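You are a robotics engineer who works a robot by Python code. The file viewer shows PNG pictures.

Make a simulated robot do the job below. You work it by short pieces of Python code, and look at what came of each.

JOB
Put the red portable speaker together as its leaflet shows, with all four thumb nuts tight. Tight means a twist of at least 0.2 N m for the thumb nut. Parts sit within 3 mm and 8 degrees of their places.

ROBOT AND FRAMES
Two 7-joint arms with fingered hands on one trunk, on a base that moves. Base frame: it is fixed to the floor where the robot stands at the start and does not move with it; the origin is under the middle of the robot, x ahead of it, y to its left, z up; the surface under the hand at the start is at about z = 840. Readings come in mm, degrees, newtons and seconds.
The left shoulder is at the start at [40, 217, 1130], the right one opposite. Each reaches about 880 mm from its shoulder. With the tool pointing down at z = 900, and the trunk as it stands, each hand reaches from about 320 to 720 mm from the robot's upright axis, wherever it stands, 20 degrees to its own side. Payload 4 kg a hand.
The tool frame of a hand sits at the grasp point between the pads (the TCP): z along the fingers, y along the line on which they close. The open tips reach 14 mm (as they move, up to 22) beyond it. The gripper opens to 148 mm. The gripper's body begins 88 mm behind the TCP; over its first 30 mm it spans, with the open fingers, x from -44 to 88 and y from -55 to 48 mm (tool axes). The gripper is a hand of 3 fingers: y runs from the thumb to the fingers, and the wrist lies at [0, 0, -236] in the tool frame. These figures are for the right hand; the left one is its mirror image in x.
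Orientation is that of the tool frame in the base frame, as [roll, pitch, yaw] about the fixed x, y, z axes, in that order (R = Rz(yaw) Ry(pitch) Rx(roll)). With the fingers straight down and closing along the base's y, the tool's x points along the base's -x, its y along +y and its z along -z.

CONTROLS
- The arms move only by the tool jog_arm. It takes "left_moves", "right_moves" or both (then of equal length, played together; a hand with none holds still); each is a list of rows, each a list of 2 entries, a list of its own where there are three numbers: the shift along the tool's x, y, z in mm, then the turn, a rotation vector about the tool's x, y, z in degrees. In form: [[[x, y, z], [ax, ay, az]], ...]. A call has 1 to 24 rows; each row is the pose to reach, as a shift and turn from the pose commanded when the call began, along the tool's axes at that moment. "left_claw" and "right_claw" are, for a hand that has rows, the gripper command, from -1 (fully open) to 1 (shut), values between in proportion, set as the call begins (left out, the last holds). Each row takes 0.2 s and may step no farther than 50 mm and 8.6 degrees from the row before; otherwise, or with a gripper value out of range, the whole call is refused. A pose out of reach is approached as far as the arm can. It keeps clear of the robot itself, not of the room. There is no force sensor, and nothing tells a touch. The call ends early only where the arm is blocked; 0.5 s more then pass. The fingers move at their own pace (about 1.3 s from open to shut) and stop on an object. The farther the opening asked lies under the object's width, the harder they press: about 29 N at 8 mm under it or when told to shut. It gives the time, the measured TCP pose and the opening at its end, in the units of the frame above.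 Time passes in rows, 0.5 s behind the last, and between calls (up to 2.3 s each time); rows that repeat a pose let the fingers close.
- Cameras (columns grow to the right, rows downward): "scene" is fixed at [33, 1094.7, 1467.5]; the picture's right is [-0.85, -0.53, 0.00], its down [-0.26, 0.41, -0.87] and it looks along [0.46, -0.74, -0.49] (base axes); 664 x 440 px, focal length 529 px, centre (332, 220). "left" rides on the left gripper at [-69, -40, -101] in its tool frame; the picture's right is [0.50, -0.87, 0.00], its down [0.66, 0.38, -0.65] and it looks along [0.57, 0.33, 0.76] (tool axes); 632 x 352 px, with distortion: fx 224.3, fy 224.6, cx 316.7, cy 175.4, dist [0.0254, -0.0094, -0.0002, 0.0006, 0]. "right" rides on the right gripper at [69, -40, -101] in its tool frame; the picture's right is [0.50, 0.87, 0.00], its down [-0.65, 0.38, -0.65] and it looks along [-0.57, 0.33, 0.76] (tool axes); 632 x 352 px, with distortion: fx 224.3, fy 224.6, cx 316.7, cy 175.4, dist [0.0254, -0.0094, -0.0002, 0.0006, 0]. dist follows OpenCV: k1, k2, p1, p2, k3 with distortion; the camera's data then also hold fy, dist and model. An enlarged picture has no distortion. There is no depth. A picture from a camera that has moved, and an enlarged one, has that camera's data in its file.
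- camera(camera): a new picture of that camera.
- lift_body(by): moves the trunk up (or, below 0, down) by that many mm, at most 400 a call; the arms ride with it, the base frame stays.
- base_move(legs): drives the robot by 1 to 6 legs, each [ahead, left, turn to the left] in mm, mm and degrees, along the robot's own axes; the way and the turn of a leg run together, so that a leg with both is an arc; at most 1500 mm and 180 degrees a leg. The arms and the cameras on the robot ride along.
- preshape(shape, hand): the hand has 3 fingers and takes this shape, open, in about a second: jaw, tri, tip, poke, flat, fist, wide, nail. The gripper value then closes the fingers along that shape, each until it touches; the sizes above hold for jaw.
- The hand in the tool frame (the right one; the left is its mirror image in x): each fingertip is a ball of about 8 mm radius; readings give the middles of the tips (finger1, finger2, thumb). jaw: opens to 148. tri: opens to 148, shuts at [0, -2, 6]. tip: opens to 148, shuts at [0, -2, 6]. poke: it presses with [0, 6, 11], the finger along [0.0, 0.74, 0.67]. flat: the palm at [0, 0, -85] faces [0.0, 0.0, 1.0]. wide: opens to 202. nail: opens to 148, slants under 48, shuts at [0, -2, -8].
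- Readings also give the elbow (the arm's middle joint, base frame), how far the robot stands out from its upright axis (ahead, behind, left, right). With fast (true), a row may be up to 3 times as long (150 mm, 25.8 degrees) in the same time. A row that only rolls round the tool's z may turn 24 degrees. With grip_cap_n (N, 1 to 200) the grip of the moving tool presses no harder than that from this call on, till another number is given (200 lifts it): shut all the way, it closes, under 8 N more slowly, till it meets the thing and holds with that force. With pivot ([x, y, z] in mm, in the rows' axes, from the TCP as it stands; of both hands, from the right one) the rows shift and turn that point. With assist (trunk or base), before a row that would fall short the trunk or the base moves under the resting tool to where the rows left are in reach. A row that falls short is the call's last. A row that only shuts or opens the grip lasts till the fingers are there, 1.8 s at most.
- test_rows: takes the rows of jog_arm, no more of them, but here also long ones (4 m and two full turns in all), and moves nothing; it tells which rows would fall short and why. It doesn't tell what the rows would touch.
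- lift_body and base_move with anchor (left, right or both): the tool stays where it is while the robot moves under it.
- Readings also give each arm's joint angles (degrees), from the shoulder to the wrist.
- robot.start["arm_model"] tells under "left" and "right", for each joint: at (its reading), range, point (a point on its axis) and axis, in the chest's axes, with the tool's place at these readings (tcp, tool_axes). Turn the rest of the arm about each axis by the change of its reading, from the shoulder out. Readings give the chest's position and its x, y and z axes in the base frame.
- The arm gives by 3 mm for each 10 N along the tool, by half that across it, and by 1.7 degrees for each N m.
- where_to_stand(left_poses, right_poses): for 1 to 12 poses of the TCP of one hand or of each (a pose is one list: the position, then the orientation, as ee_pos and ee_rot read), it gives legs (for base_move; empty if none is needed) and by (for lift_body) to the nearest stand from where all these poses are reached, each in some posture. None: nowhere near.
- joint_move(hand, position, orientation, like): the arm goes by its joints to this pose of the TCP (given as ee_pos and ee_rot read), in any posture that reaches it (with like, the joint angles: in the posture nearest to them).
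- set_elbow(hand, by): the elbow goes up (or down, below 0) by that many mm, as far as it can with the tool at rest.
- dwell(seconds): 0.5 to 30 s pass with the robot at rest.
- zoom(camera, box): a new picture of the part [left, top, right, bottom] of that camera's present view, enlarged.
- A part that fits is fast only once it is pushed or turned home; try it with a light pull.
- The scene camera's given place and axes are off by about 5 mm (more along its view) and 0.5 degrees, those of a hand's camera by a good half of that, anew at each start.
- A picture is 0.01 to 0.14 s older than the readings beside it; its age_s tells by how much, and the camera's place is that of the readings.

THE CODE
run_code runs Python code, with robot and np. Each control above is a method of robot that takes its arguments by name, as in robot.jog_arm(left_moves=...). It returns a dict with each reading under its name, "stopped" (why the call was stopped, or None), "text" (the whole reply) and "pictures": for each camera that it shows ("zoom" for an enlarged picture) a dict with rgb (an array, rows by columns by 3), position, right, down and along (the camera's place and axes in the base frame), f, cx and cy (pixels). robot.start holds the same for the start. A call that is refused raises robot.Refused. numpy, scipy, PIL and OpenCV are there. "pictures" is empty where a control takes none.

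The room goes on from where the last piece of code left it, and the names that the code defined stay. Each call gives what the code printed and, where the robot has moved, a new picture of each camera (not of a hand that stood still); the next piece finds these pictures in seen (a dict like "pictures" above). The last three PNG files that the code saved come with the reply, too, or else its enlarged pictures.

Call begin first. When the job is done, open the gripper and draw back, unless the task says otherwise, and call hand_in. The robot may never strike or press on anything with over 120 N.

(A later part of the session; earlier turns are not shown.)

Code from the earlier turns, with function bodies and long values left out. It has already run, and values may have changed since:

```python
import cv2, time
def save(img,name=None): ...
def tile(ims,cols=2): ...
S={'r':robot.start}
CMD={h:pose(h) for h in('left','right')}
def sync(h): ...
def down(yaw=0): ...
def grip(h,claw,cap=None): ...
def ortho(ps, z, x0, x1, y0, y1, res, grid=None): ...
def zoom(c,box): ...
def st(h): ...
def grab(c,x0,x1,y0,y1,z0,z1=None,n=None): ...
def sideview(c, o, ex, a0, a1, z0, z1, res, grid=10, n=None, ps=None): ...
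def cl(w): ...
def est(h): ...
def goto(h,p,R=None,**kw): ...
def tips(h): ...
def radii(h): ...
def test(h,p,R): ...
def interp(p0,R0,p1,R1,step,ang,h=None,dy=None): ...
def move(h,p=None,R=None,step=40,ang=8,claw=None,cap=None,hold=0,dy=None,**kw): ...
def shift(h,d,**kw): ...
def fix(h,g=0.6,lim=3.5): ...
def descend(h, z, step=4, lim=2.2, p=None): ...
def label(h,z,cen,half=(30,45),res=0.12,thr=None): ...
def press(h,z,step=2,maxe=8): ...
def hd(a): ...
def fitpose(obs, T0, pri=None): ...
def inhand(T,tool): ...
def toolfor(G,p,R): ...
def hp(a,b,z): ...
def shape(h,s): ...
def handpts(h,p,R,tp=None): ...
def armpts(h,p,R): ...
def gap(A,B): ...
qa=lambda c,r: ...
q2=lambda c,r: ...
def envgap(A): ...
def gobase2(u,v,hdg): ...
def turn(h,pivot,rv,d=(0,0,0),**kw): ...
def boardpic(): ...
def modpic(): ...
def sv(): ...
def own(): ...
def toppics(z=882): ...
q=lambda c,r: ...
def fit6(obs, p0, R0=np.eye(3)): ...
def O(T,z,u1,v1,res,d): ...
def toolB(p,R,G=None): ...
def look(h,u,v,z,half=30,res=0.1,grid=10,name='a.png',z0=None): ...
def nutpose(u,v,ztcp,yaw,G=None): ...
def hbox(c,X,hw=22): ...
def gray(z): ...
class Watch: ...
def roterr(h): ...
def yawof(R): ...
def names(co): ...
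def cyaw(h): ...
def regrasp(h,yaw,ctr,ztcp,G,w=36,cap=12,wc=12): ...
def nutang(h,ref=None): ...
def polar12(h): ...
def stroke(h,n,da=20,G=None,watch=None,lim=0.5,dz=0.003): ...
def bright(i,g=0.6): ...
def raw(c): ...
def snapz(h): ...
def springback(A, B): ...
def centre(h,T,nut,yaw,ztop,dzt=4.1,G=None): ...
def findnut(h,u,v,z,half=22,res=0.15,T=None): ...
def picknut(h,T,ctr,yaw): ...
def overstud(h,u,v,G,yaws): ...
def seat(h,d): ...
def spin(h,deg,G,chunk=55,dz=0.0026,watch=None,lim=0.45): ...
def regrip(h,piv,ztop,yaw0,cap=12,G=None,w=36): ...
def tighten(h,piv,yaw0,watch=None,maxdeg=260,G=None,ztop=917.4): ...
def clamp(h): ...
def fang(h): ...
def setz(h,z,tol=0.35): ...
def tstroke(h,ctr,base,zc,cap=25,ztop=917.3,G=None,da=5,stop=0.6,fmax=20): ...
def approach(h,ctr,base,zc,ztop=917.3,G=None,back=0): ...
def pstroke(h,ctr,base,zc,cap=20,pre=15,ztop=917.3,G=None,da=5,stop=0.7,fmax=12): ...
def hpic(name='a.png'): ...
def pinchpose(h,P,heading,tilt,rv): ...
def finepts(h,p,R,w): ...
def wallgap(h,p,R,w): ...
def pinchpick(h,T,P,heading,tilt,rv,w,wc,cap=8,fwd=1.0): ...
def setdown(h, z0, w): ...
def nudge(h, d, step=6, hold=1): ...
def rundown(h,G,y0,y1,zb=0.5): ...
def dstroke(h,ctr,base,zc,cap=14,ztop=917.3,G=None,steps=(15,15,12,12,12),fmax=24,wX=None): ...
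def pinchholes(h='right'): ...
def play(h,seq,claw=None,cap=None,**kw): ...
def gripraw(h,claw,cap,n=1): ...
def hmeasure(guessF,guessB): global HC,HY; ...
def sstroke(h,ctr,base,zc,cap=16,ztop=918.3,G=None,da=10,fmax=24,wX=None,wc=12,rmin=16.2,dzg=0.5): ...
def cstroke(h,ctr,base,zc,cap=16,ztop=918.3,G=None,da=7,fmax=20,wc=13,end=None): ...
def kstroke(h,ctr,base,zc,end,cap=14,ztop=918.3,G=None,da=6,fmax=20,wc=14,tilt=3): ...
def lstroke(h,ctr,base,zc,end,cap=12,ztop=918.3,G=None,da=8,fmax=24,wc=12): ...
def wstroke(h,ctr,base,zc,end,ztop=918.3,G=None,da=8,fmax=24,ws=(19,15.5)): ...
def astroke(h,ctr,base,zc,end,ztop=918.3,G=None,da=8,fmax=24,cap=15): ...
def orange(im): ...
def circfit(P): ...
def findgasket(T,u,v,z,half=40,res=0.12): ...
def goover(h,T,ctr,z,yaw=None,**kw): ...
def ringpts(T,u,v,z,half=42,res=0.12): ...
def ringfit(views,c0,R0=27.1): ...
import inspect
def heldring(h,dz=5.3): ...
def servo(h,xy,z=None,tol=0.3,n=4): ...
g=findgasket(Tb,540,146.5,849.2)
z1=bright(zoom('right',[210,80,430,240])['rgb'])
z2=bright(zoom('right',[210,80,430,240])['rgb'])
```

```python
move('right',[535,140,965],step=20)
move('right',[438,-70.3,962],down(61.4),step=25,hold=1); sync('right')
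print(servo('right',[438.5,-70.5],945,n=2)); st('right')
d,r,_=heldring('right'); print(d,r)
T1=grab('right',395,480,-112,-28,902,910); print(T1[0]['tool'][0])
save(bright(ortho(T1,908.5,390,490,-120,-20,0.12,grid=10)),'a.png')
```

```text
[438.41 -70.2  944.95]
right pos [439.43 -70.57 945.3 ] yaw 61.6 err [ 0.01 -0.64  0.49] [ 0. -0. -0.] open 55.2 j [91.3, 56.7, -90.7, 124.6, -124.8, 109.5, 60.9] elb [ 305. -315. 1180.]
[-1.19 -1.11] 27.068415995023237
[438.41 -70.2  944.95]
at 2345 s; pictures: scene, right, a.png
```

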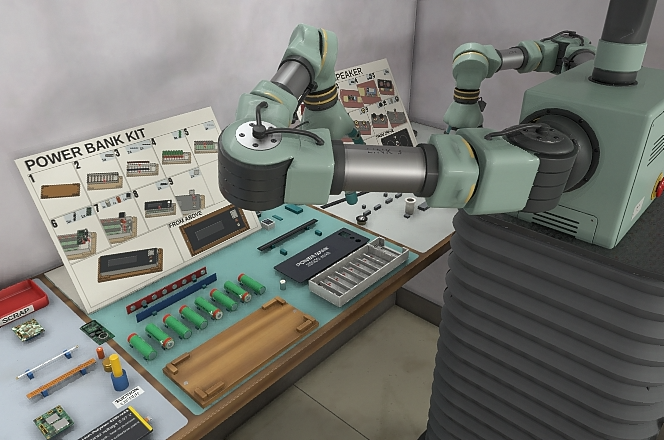

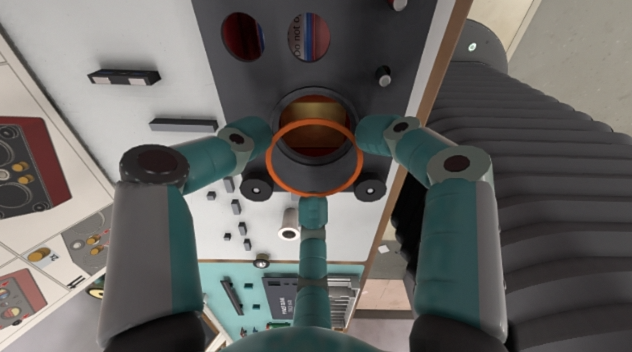

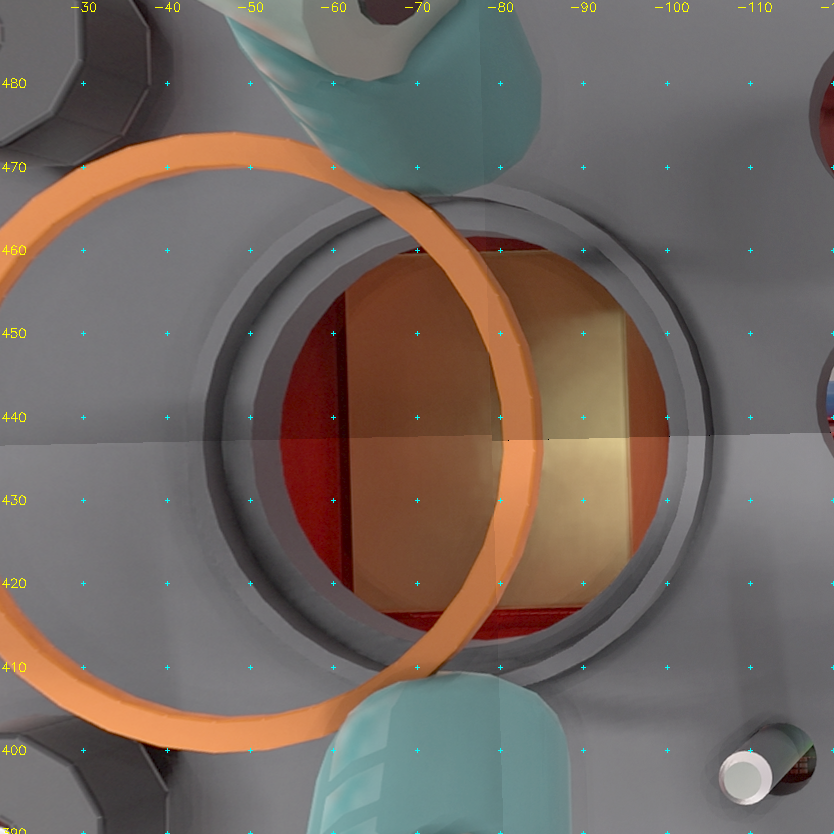

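```python
tg=np.array([437.5,-73.4])-d
print(servo('right',tg,932,n=3))
print(servo('right',tg,925.5,n=4))
z1=bright(zoom('right',[210,80,430,240])['rgb'])
grip('right',cl(62),cap=4); move('right',hold=1)
shift('right',[0,0,25],step=10,hold=1)
T3=grab('right',400,480,-112,-35,902,912)
save(z1,'b.png')
save(bright(ortho(T3,908.5,398,478,-113,-33,0.1,grid=10)),'a.png')
```

```text
[439.04 -72.15 932.04]
[438.94 -72.76 925.6 ]
at 2351 s; pictures: scene, right, b.png, a.png
```

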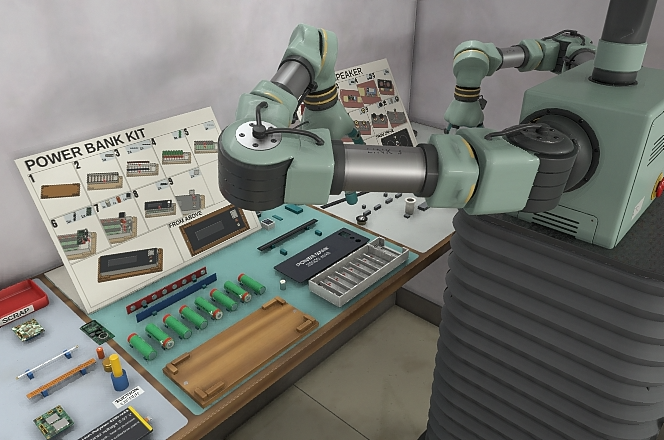

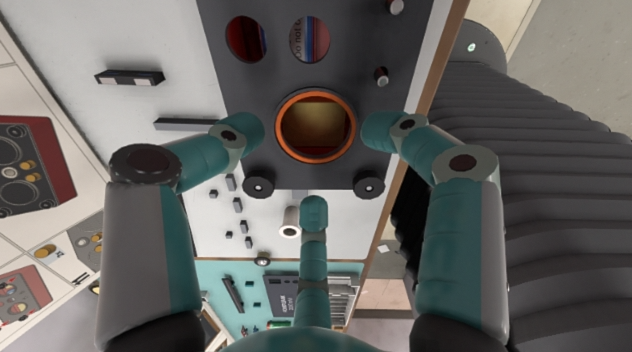

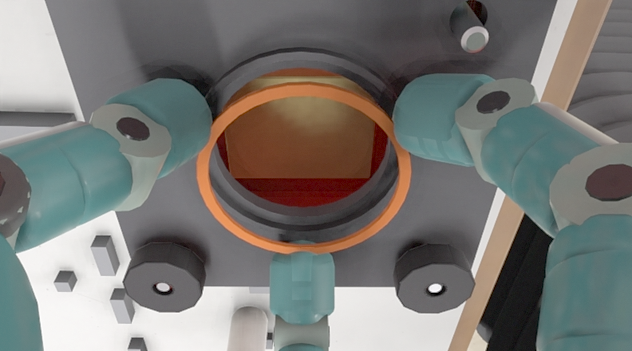

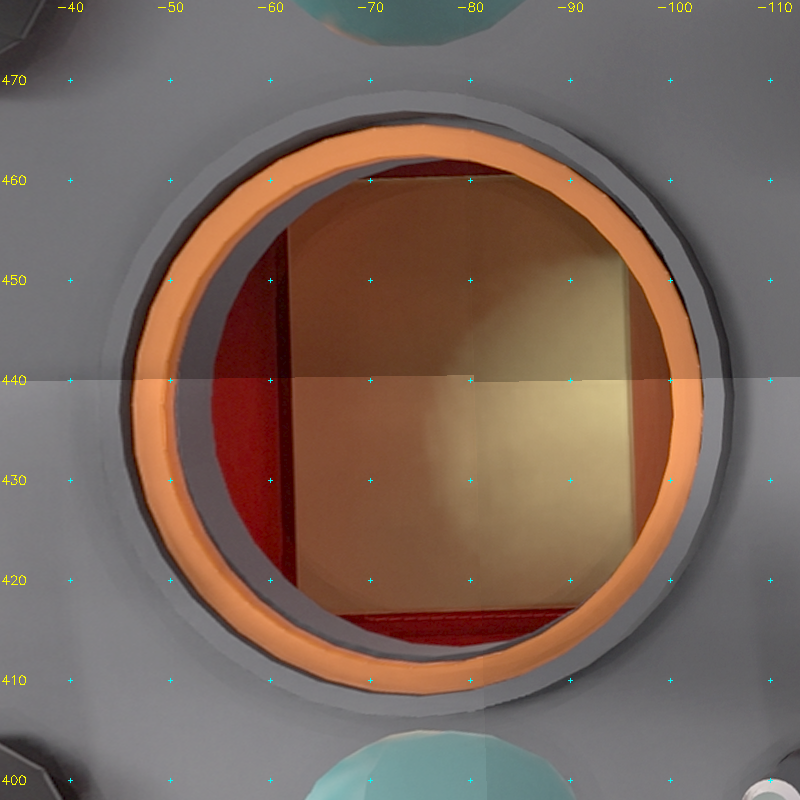

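```python
grip('right',cl(1),cap=5); move('right',hold=2)
print(servo('right',[437.7,-73.7],916,n=3))
ok=descend('right',CMD['right'][0][2]-12,step=1.5,lim=2.0)
print(est('right')[0].round(1),radii('right'))
shift('right',[0,0,20],step=8); shift('right',[0,0,25],step=12,claw=cl(70),hold=3)
T3=grab('right',400,480,-112,-35,902,912)
save(bright(ortho(T3,908.5,398,478,-113,-33,0.1,grid=10)),'a.png')
```

```text
[436.77 -73.23 915.67]
contact [(914.7, 1.2), (913.2, 1.2), (911.7, 0.7), (910.2, 0.3), (908.7, 0.9), (907.2, 1.5), (905.7, 2.8)] [ 0.57 -1.27  2.84] [ 0.09 -0.02 -0.03]
[437.3 -74.5 908. ] [6.5 7.1 7.7]
at 2363 s; pictures: scene, right, a.png
```

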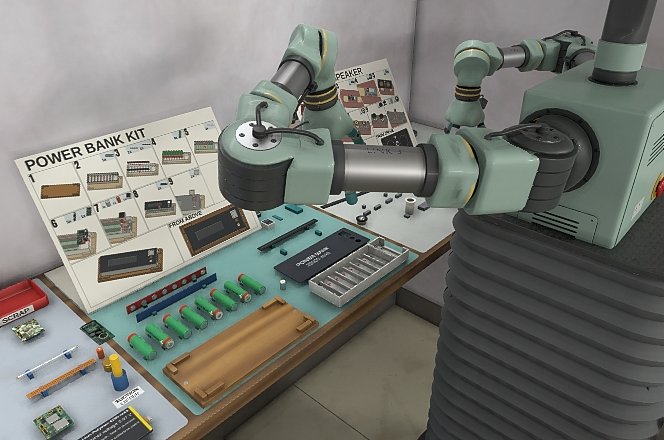

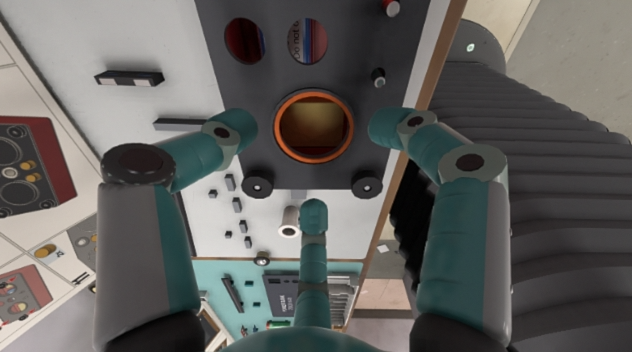

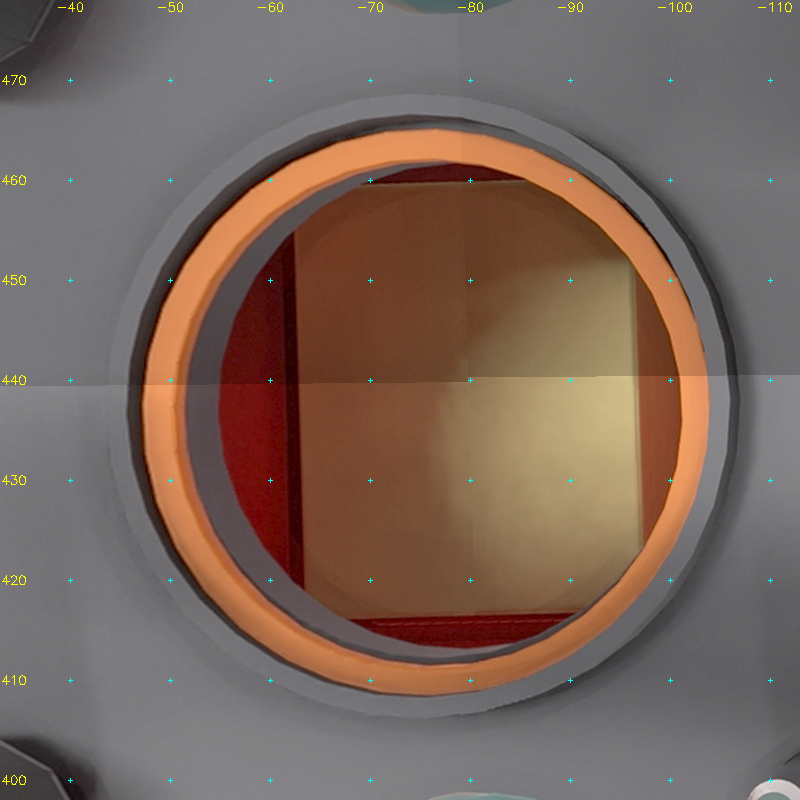

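```python
move('right',[450,-150,985],down(30),step=30,claw=cl(80))
move('right',[470,-230,985],down(-10),step=30,hold=1); st('right')
Ta=grab('right',455,525,-350,-280,839,872)
a=bright(ortho(Ta,869,440,540,-366,-266,0.16,grid=10))
Tl=grab('right',400,480,-112,-35,902,912)
b=bright(ortho(Tl,908.5,390,490,-123,-23,0.16,grid=10))
save(tile([a,b],2),'a.png')
```

```text
right pos [ 469.07 -231.16  984.2 ] yaw -10.1 err [-0.93 -1.16 -0.8 ] [ 0.13  0.18 -0.1 ] open 79.1 j [91.6, 71.2, -83.7, 105.8, -128.2, 120.0, 94.0] elb [ 220. -364. 1184.]
at 2367 s; pictures: scene, right, a.png
```

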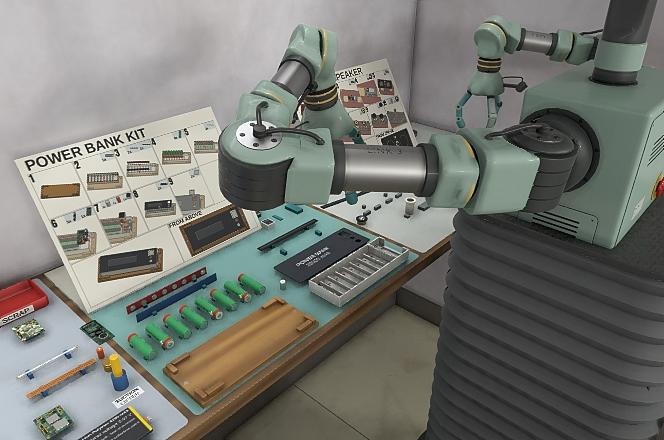

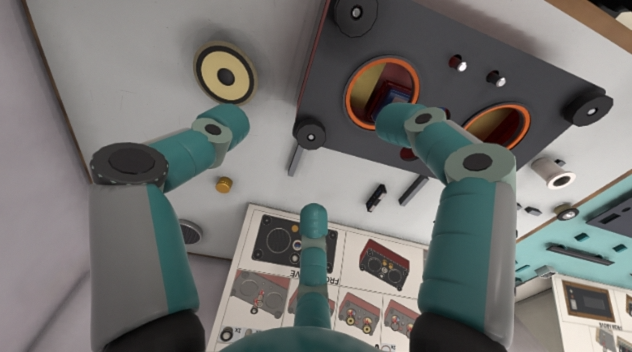

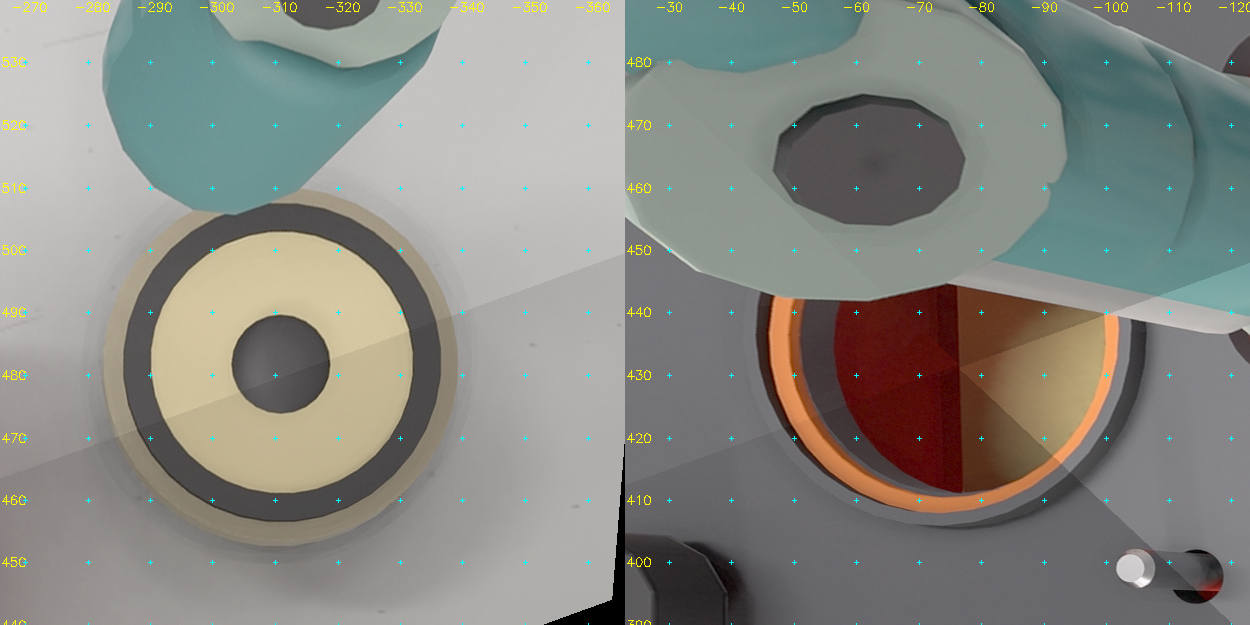

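```python
def yellow(im):
    f=im.astype(float); return (f[...,0]+f[...,1])/2/(f[...,2]+5)
def darkring(T,u,v,z,r0,r1,sign=1,res=0.1,chan=None,half=None):
    # strongest radial brightness edge between r0 and r1; sign +1: brighter outside
    half=half or r1+6
    im=ortho(T,z,u-half,u+half,v-half,v+half,res); g=cv2.GaussianBlur((im.astype(np.float32).mean(2) if chan is None else chan(im)).astype(np.float32),(0,0),1.2)
    f=im.astype(np.float32); teal=((f[...,1]>f[...,0]*1.12)|(f.sum(2)==0)).astype(np.uint8); teal=cv2.dilate(teal,np.ones((15,15),np.uint8)).astype(np.float32)
    c=np.array([u,v],float)
    for it in range(2):
        P=[]
        for a in np.radians(np.arange(0,360,3)):
            e=np.array([np.cos(a),np.sin(a)]); rr=np.arange(r0,r1,0.05); Q=c+rr[:,None]*e
            mx=((v+half-Q[:,1])/res).astype(np.float32)[None]; my=((u+half-Q[:,0])/res).astype(np.float32)[None]
            if cv2.remap(teal,mx,my,cv2.INTER_LINEAR).max()>0.1: continue
            val=cv2.remap(g,mx,my,cv2.INTER_LINEAR)[0]; dv=sign*(val[8:]-val[:-8]); k=dv.argmax(); P.append(Q[k+4])
        o=circfit(np.array(P)); c=o[0]
    return c,2*o[1],len(P),im
def raytri(obs):
    A=np.zeros((3,3));b=np.zeros(3)
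    for cpos,P in obs:
        d=(P-cpos)/np.linalg.norm(P-cpos); M=np.eye(3)-np.outer(d,d); A+=M; b+=M@cpos
    return np.linalg.solve(A,b)
oa=darkring(Ta,481.7,-311,869,18,24,-1); print(oa[:3])
move('right',[482,-311,985],down(0),step=25,hold=1); sync('right')
move('right',[482,-311,915],step=20,hold=1); st('right')
Tb=grab('right',448,516,-345,-277,860,872)
ob=darkring(Tb,481.7,-311,869,18,24,-1); print(ob[:3])
print(raytri([(Ta[0]['position'],np.r_[oa[0],869]),(Tb[0]['position'],np.r_[ob[0],869])]))
save(bright(ortho(Tb,869,432,532,-361,-261,0.14,grid=10)),'a.png')
```

```text
(array([ 482.09, -311.04]), np.float64(41.81550859645158), 116)
right pos [ 481.05 -310.08  914.5 ] yaw -0.3 err [-0.95  0.92 -0.5 ] [-0.1  0.  -0.1] open 79.1 j [83.0, 73.9, -85.7, 92.6, -125.7, 106.2, 75.2] elb [ 205. -369. 1165.]
(array([ 482.04, -311.75]), np.float64(41.8502124751306), 120)
[ 482.71 -311.4   867.61]
at 2371 s; pictures: scene, right, a.png
```

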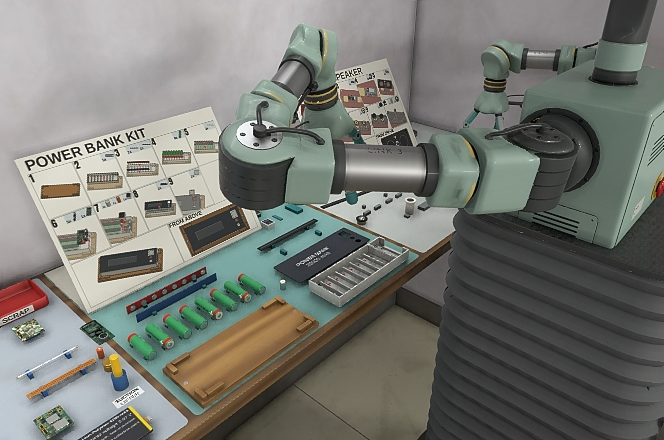

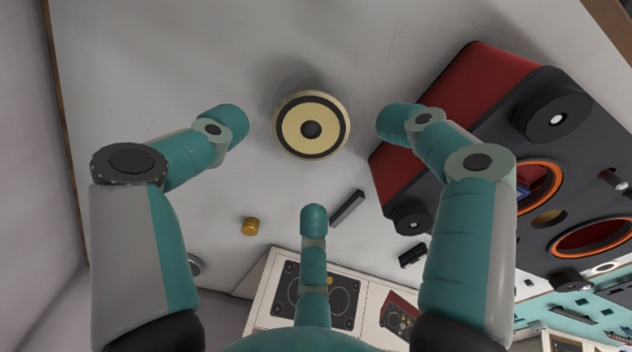

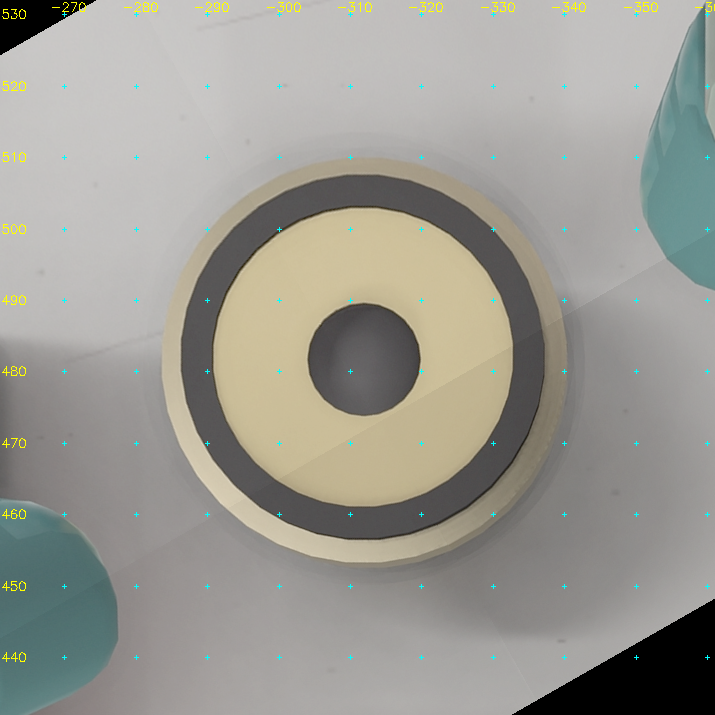

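```python
grip('right',cl(68),cap=5)
print(servo('right',[482.6,-311.4],873,n=4))
Tc=grab('right',448,516,-345,-277,860,872)
oc=darkring(Tc,482,-311.4,869,18,24,-1); print(oc[:3], Tc[0]['tool'][0])
obs=[(Ta[0]['position'],np.r_[oa[0],869]),(Tb[0]['position'],np.r_[ob[0],869]),(Tc[0]['position'],np.r_[oc[0],869])]
print(raytri(obs),raytri(obs[1:]),raytri(obs[::2]))
save(bright(zoom('right',[235,100,395,215])['rgb']),'a.png')
```

```text
[ 482.33 -311.18  873.3 ]
(array([ 482.03, -311.05]), np.float64(42.03066175732681), 118) [ 482.33 -311.18  873.3 ]
[ 482.3  -311.23  868.52] [ 481.05 -311.92  870.66] [ 482.09 -311.04  868.95]
at 2375 s; pictures: scene, right, a.png
```

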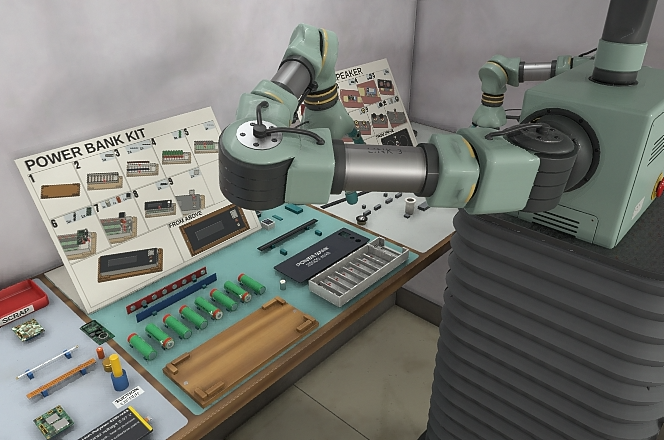

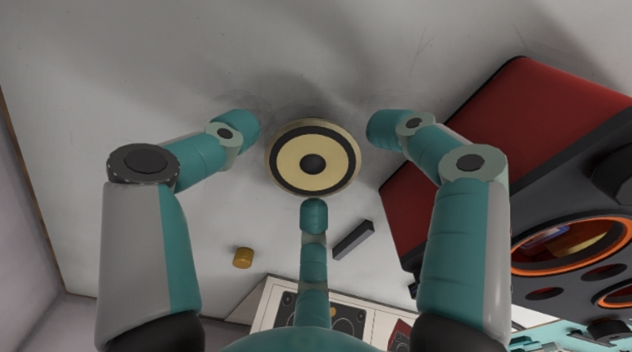

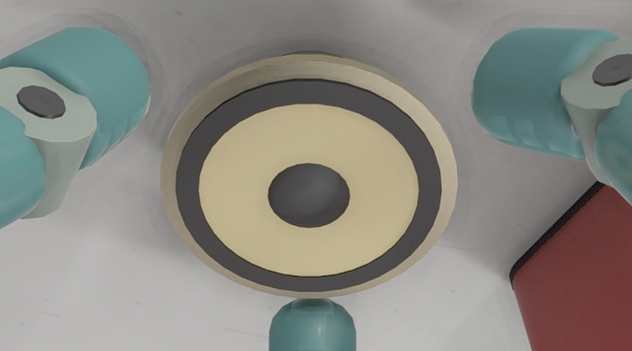

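```python
shift('right',[-0.2,0,-0.7])
grip('right',cl(50),cap=6); move('right',hold=3)
print(est('right')[0].round(1), tips('right').round(1).tolist(), radii('right'),S['r']['right_opening'])
z1=bright(zoom('right',[235,100,395,215])['rgb'])
shift('right',[0,0,15],step=4,hold=1)
print(est('right')[0].round(1), radii('right'))
z2=bright(zoom('right',[235,100,395,215])['rgb'])
save(tile([z1,z2],1),'a.png')
```

```text
[ 482.  -310.9  872.8] [[451.7, -292.5, 866.1], [511.1, -292.6, 866.3], [480.3, -343.0, 867.6]] [34.  34.6 33.3] 52.7
[ 481.6 -310.5  887.7] [34.1 34.6 33.3]
at 2379 s; pictures: scene, right, a.png
```

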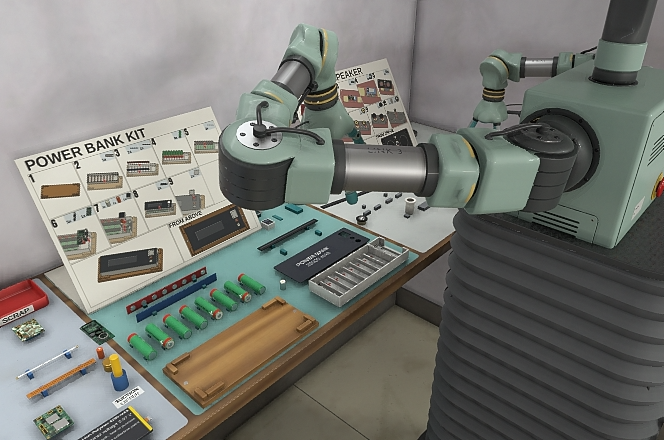

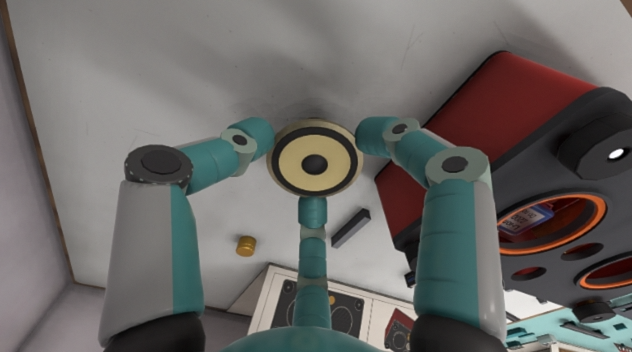

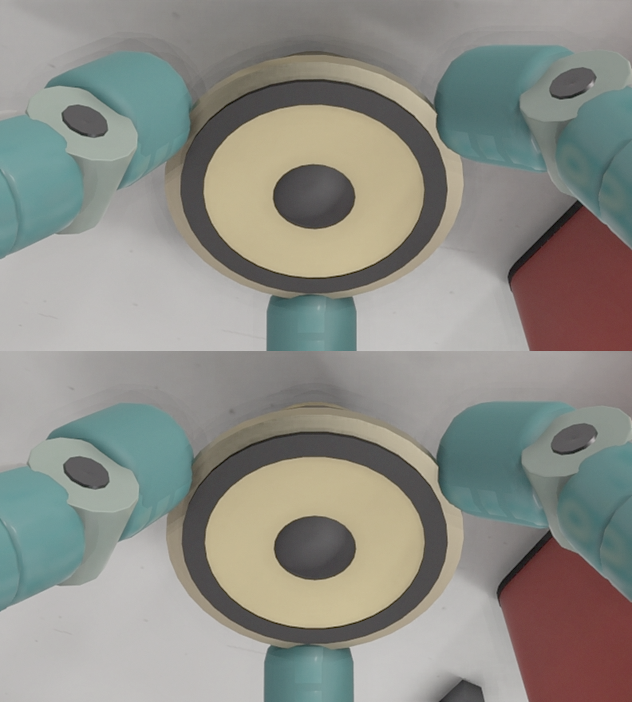

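```python
move('right',[482,-311,975],step=15)
move('right',[455,-175,975],down(1.4),step=20,hold=1); sync('right'); move('right',hold=1); st('right')
def helddriver(h,dz=3.8):
    p=est(h)[0]; T=grab(h,p[0]-28,p[0]+28,p[1]-28,p[1]+28,p[2]-dz-1,p[2]-dz+1); p=T[0]['tool'][0]
    o=darkring(T,p[0],p[1],p[2]-dz,18,24,-1); return o[0]-p[:2],o[1]
d,dia=helddriver('right'); print(d,dia)
T1=grab('right',400,480,-225,-145,902,910)
save(bright(ortho(T1,908.5,390,490,-234,-134,0.12,grid=10)),'a.png')
```

```text
right pos [ 455.35 -172.96  975.4 ] yaw 1.6 err [0.1  0.02 0.1 ] [ 0.  0. -0.] open 53.3 j [87.0, 67.9, -79.4, 115.0, -128.7, 120.1, 94.5] elb [ 243. -355. 1178.]
[-0.97  1.37] 42.023241863697024
at 2384 s; pictures: scene, right, a.png
```

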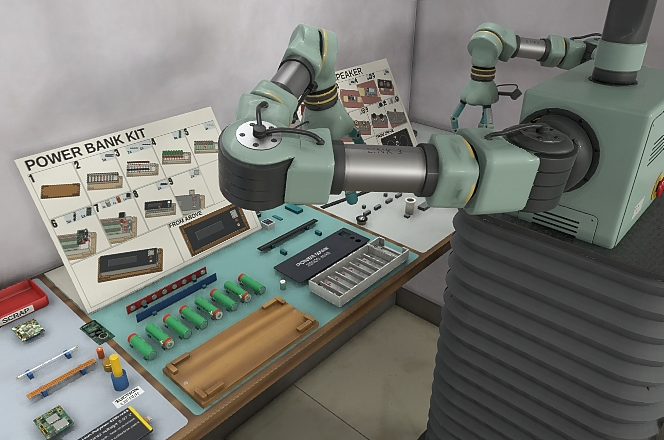

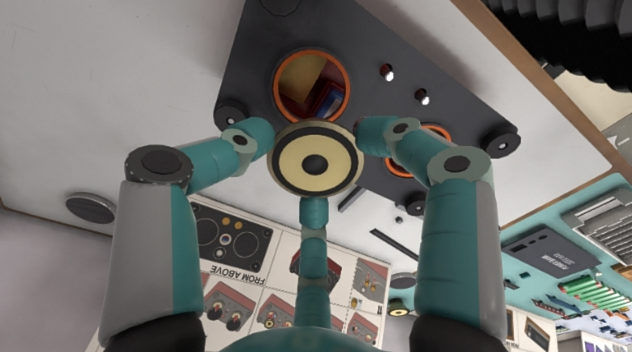

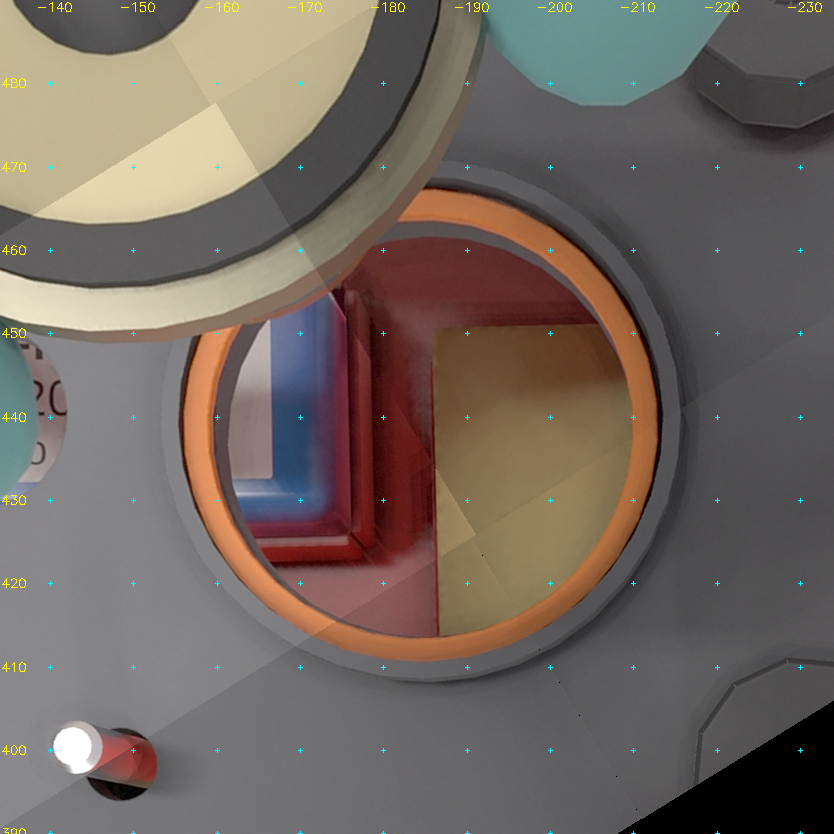

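```python
tg=np.array([439.8,-184.5])-d
print(servo('right',tg,950,n=3))
z0=bright(zoom('right',[235,90,395,205])['rgb'])
ok=descend('right',CMD['right'][0][2]-18,step=4,lim=3)
print(servo('right',tg,n=2))
ok=descend('right',CMD['right'][0][2]-(est('right')[0][2]-925),step=2,lim=2.5)
print(servo('right',tg,n=3), radii('right'))
z1=bright(zoom('right',[235,90,395,205])['rgb'])
save(tile([z0,z1],1),'a.png')
```

```text
[ 441.47 -185.33  950.45]
descended [(947.7, 0.2), (944.1, 0.1), (940.5, 0.5), (936.9, -0.1), (933.3, -0.2)]
[ 440.5  -186.99  933.4 ]
descended [(931.6, 0.3), (929.9, 0.1), (928.2, -1.6), (926.5, -0.5), (924.9, -0.4)]
[ 441.01 -185.2   924.05] [34.2 34.8 33.3]
at 2395 s; pictures: scene, right, a.png
```

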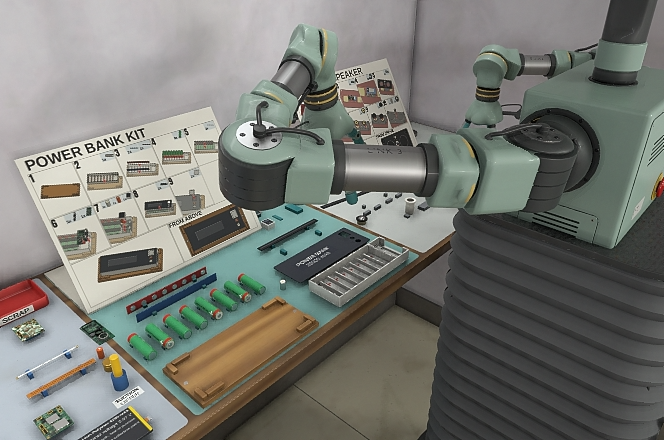

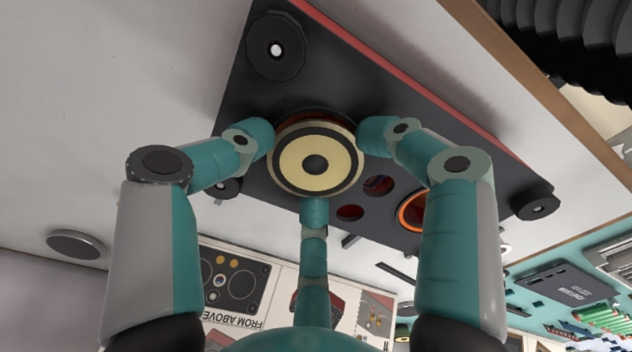

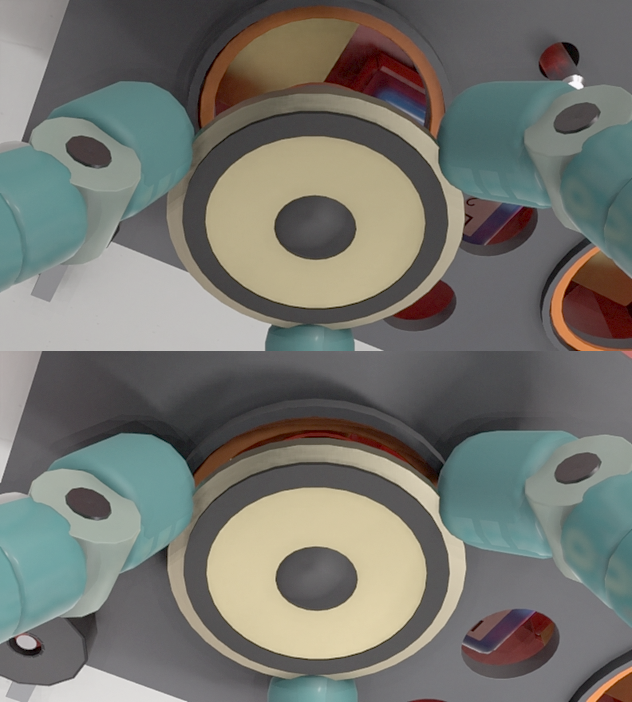

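```python
shift('right',[-0.2,-0.4,0])
grip('right',cl(62),cap=4); move('right',hold=2)
z1=bright(zoom('right',[235,90,395,205])['rgb'])
shift('right',[0,0,25],step=10,hold=1)
T3=grab('right',400,480,-225,-145,902,912)
save(z1,'b.png')
save(bright(ortho(T3,908.5,400,480,-224,-144,0.1,grid=10)),'a.png')
```

```text
at 2398 s; pictures: scene, right, b.png, a.png
```

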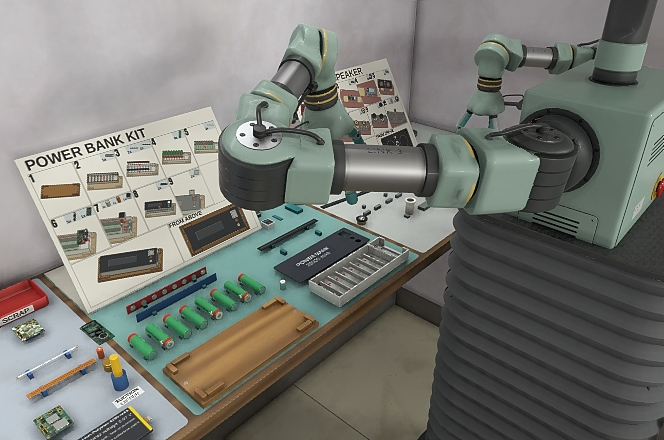

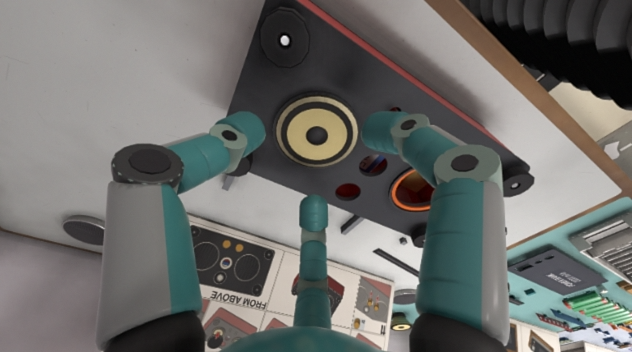

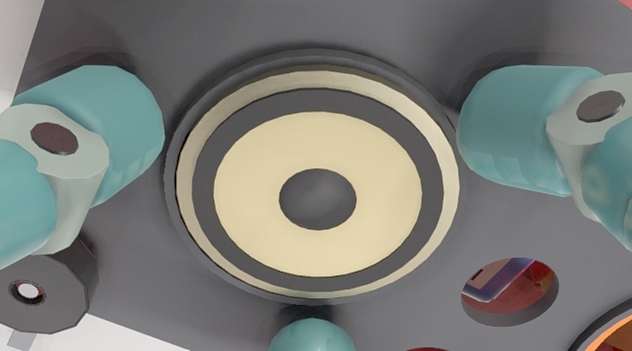

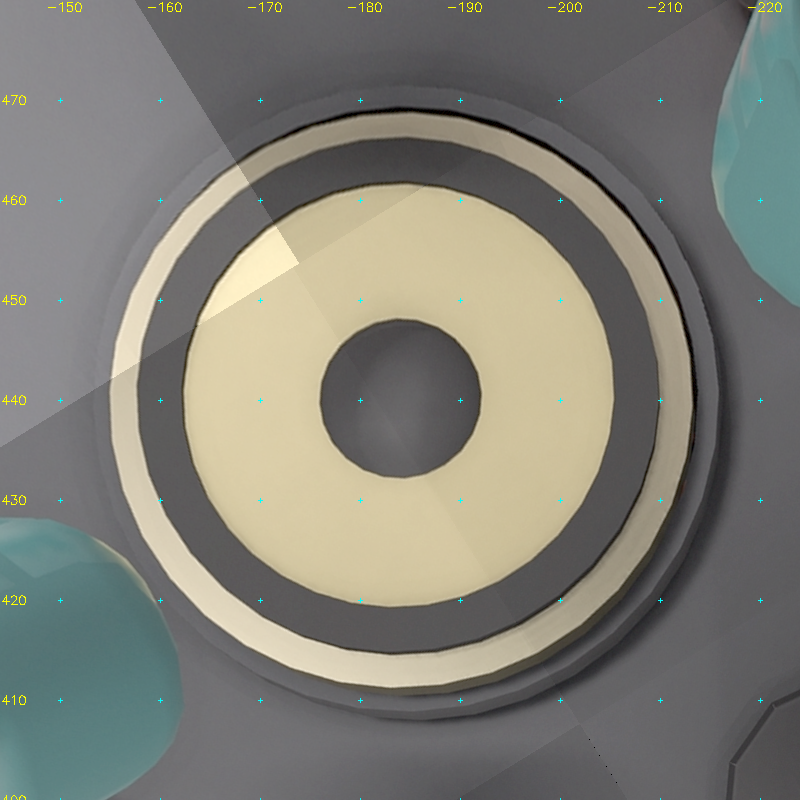

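```python
def edgepts(T,u,v,z,r0,r1,sign=1,res=0.1,chan=None):
    half=r1+6
    im=ortho(T,z,u-half,u+half,v-half,v+half,res); g=cv2.GaussianBlur((im.astype(np.float32).mean(2) if chan is None else chan(im)).astype(np.float32),(0,0),1.2)
    f=im.astype(np.float32); teal=((f[...,1]>f[...,0]*1.12)|(f.sum(2)==0)).astype(np.uint8); teal=cv2.dilate(teal,np.ones((15,15),np.uint8)).astype(np.float32)
    c=np.array([u,v],float)
    for it in range(2):
        P=[]
        for a in np.radians(np.arange(0,360,4)):
            e=np.array([np.cos(a),np.sin(a)]); rr=np.arange(r0,r1,0.05); Q=c+rr[:,None]*e
            mx=((v+half-Q[:,1])/res).astype(np.float32)[None]; my=((u+half-Q[:,0])/res).astype(np.float32)[None]
            if cv2.remap(teal,mx,my,cv2.INTER_LINEAR).max()>0.1: continue
            val=cv2.remap(g,mx,my,cv2.INTER_LINEAR)[0]; dv=sign*(val[8:]-val[:-8]); k=dv.argmax(); P.append(Q[k+4])
        c=circfit(np.array(P))[0]
    return T[0]['position'],np.c_[np.array(P),np.full(len(P),z)]
def drivertilt(h,u,v,z=910,d=(-35,-20,-5)):
    vs=[]
    T=grab(h,u-27,u+27,v-27,v+27,z-2,z+2); vs.append(edgepts(T,u,v,z,18,24,-1))
    shift(h,d,step=20,hold=1)
    T=grab(h,u-27,u+27,v-27,v+27,z-2,z+2); vs.append(edgepts(T,u,v,z,18,24,-1))
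    print([ringfit([x],[u,v,z],21.0) for x in vs])
    return ringfit(vs,[u,v,z],21.0),T
o,T4=drivertilt('right',440,-184.3); print(o)
save(bright(zoom('right',[250,110,380,205])['rgb']),'a.png')
```

```text
[(array([ 438.88, -184.86,  911.86]), array([-0.3,  2.2]), np.float64(0.05)), (array([ 439.49, -183.48,  911.62]), array([-0.4,  2.2]), np.float64(0.05))]
(array([ 437.6 , -185.21,  914.2 ]), array([-1. ,  3.7]), np.float64(5.05))
at 2399 s; pictures: scene, right, a.png
```

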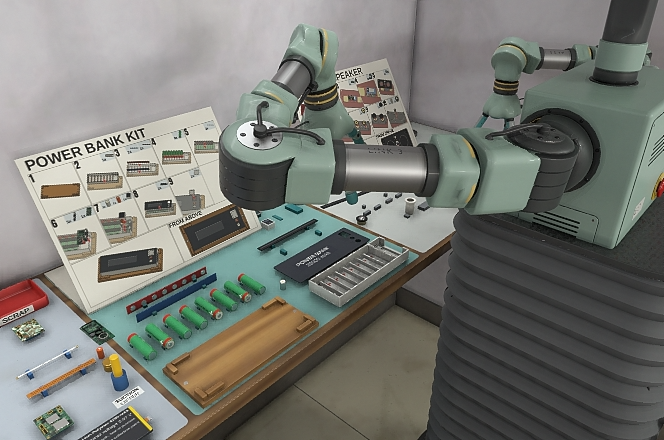

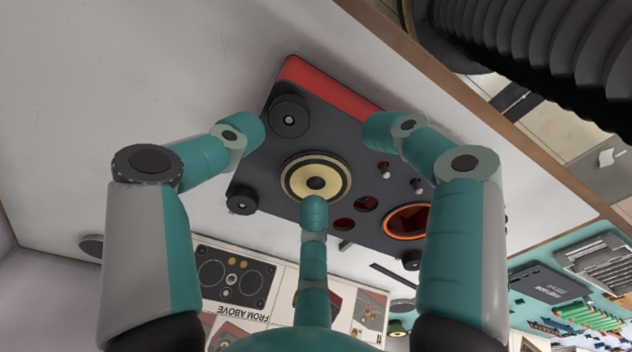

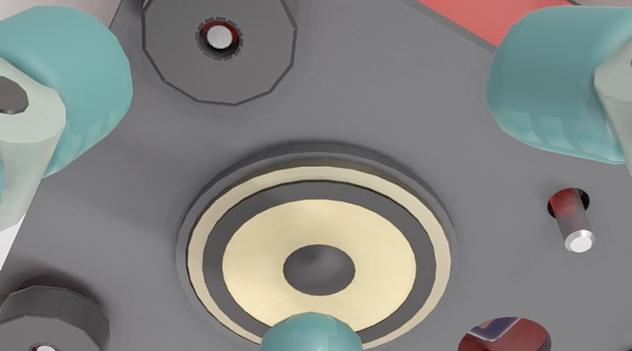

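```python
grip('right',cl(24),cap=8)
print(servo('right',[438.5,-184.4],932,n=3))
ok=descend('right',CMD['right'][0][2]-8,step=1.2,lim=1.6)
print(est('right')[0].round(1),radii('right'),tips('right')[:,2])
shift('right',[3,-0.3,0],step=1,hold=1)
print(est('right')[0].round(1),radii('right'),tips('right')[:,2])
shift('right',[0,0,22],step=10,claw=cl(62),hold=3)
T=grab('right',413,467,-211,-157,908,912); print(ringfit([edgepts(T,440,-184.3,910.5,18,24,-1)],[440,-184.3,910.5],21.0))
save(bright(zoom('right',[250,80,380,185])['rgb']),'a.png')
```

```text
[ 439.2  -184.78  932.28]
contact [(931.5, 0.3), (930.3, -0.1), (929.2, -0.2), (928.1, 0.8), (926.9, 0.5), (925.8, 1.2), (924.6, 2.3)] [-1.04  0.22  2.27] [ 0.07 -0.04  0.03]
[ 438.2 -184.6  926.6] [19.8 20.4 20.5] [920.59 919.95 919.96]
[ 440.6 -185.3  925.7] [20.4 20.4 20.5] [919.52 920.22 920.26]
(array([ 440.4 , -183.64,  909.64]), array([-0.4,  0.5]), np.float64(0.05))
at 2410 s; pictures: scene, right, a.png
```

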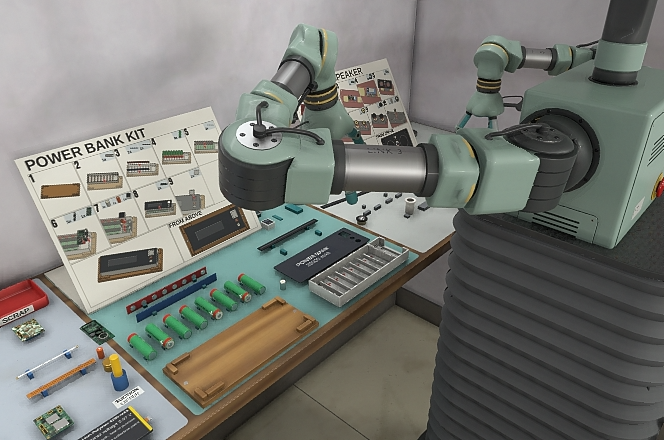

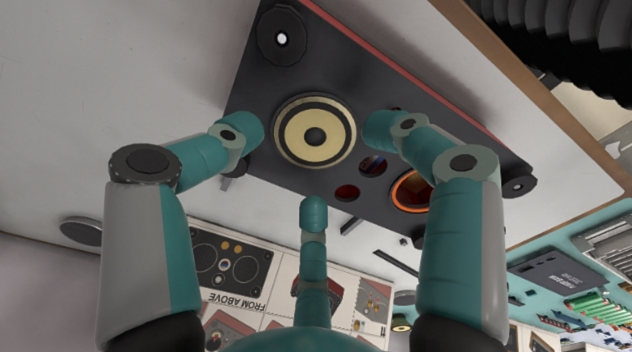

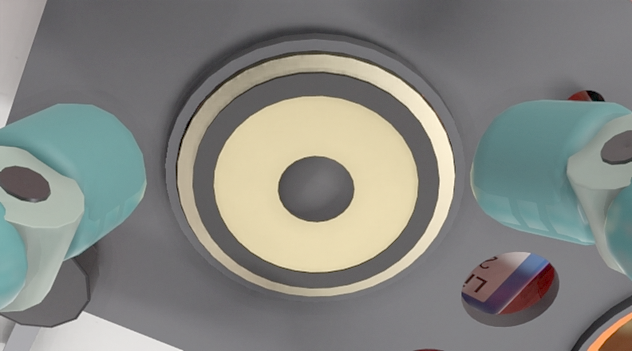

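```python
grip('right',cl(24),cap=8)
print(servo('right',[440.2,-184.4],929,n=2))
ok=descend('right',CMD['right'][0][2]-9,step=3,lim=5)
print(est('right')[0].round(1),radii('right'),tips('right')[:,2])
shift('right',[0,0,25],step=12,claw=cl(62),hold=3)
T=grab('right',413,467,-211,-157,908,912); print(ringfit([edgepts(T,440,-184.3,910.5,18,24,-1)],[440,-184.3,910.5],21.0))
import types
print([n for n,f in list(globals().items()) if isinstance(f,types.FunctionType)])
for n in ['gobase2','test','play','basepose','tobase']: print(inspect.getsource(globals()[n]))
print(S['r'].keys())
```

```text
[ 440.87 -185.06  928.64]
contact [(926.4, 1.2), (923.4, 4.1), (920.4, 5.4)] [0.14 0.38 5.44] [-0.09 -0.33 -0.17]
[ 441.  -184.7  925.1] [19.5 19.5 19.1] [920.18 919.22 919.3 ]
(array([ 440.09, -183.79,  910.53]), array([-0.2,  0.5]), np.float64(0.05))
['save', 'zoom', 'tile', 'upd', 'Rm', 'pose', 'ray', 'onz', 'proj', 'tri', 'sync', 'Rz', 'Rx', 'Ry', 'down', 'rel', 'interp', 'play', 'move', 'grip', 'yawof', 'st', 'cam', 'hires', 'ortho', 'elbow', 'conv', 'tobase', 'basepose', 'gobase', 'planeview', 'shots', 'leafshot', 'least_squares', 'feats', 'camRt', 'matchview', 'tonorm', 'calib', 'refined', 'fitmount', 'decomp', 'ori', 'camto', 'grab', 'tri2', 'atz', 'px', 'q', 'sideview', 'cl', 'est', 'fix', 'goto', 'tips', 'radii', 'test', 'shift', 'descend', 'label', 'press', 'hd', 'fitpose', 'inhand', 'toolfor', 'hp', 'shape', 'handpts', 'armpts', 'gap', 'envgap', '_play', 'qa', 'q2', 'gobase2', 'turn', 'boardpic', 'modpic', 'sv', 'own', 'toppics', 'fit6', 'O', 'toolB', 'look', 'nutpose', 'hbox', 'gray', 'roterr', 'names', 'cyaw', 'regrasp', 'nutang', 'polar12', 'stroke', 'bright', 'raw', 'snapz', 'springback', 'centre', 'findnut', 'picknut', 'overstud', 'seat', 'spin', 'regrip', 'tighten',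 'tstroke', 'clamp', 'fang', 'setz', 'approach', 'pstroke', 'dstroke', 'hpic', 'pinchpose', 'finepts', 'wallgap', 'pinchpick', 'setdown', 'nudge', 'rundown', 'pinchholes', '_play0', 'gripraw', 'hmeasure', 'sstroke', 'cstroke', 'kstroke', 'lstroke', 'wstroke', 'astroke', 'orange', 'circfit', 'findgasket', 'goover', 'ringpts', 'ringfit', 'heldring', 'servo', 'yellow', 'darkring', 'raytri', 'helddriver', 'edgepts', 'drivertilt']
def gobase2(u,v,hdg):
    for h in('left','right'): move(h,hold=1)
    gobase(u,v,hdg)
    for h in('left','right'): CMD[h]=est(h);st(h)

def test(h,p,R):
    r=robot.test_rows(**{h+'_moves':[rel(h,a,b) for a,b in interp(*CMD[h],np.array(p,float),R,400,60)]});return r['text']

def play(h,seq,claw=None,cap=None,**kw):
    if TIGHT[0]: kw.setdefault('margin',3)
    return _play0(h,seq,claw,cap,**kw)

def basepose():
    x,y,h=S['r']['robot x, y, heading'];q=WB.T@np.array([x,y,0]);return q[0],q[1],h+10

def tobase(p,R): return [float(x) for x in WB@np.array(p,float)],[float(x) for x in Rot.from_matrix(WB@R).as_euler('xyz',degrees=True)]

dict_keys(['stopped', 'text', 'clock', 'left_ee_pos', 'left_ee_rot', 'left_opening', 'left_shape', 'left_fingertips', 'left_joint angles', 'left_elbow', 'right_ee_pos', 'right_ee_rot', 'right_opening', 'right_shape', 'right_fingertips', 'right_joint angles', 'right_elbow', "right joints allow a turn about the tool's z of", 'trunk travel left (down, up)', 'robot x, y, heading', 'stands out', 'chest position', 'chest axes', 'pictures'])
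at 2416 s; pictures: scene, 6377_zoom.png, 6378_zoom.png
```

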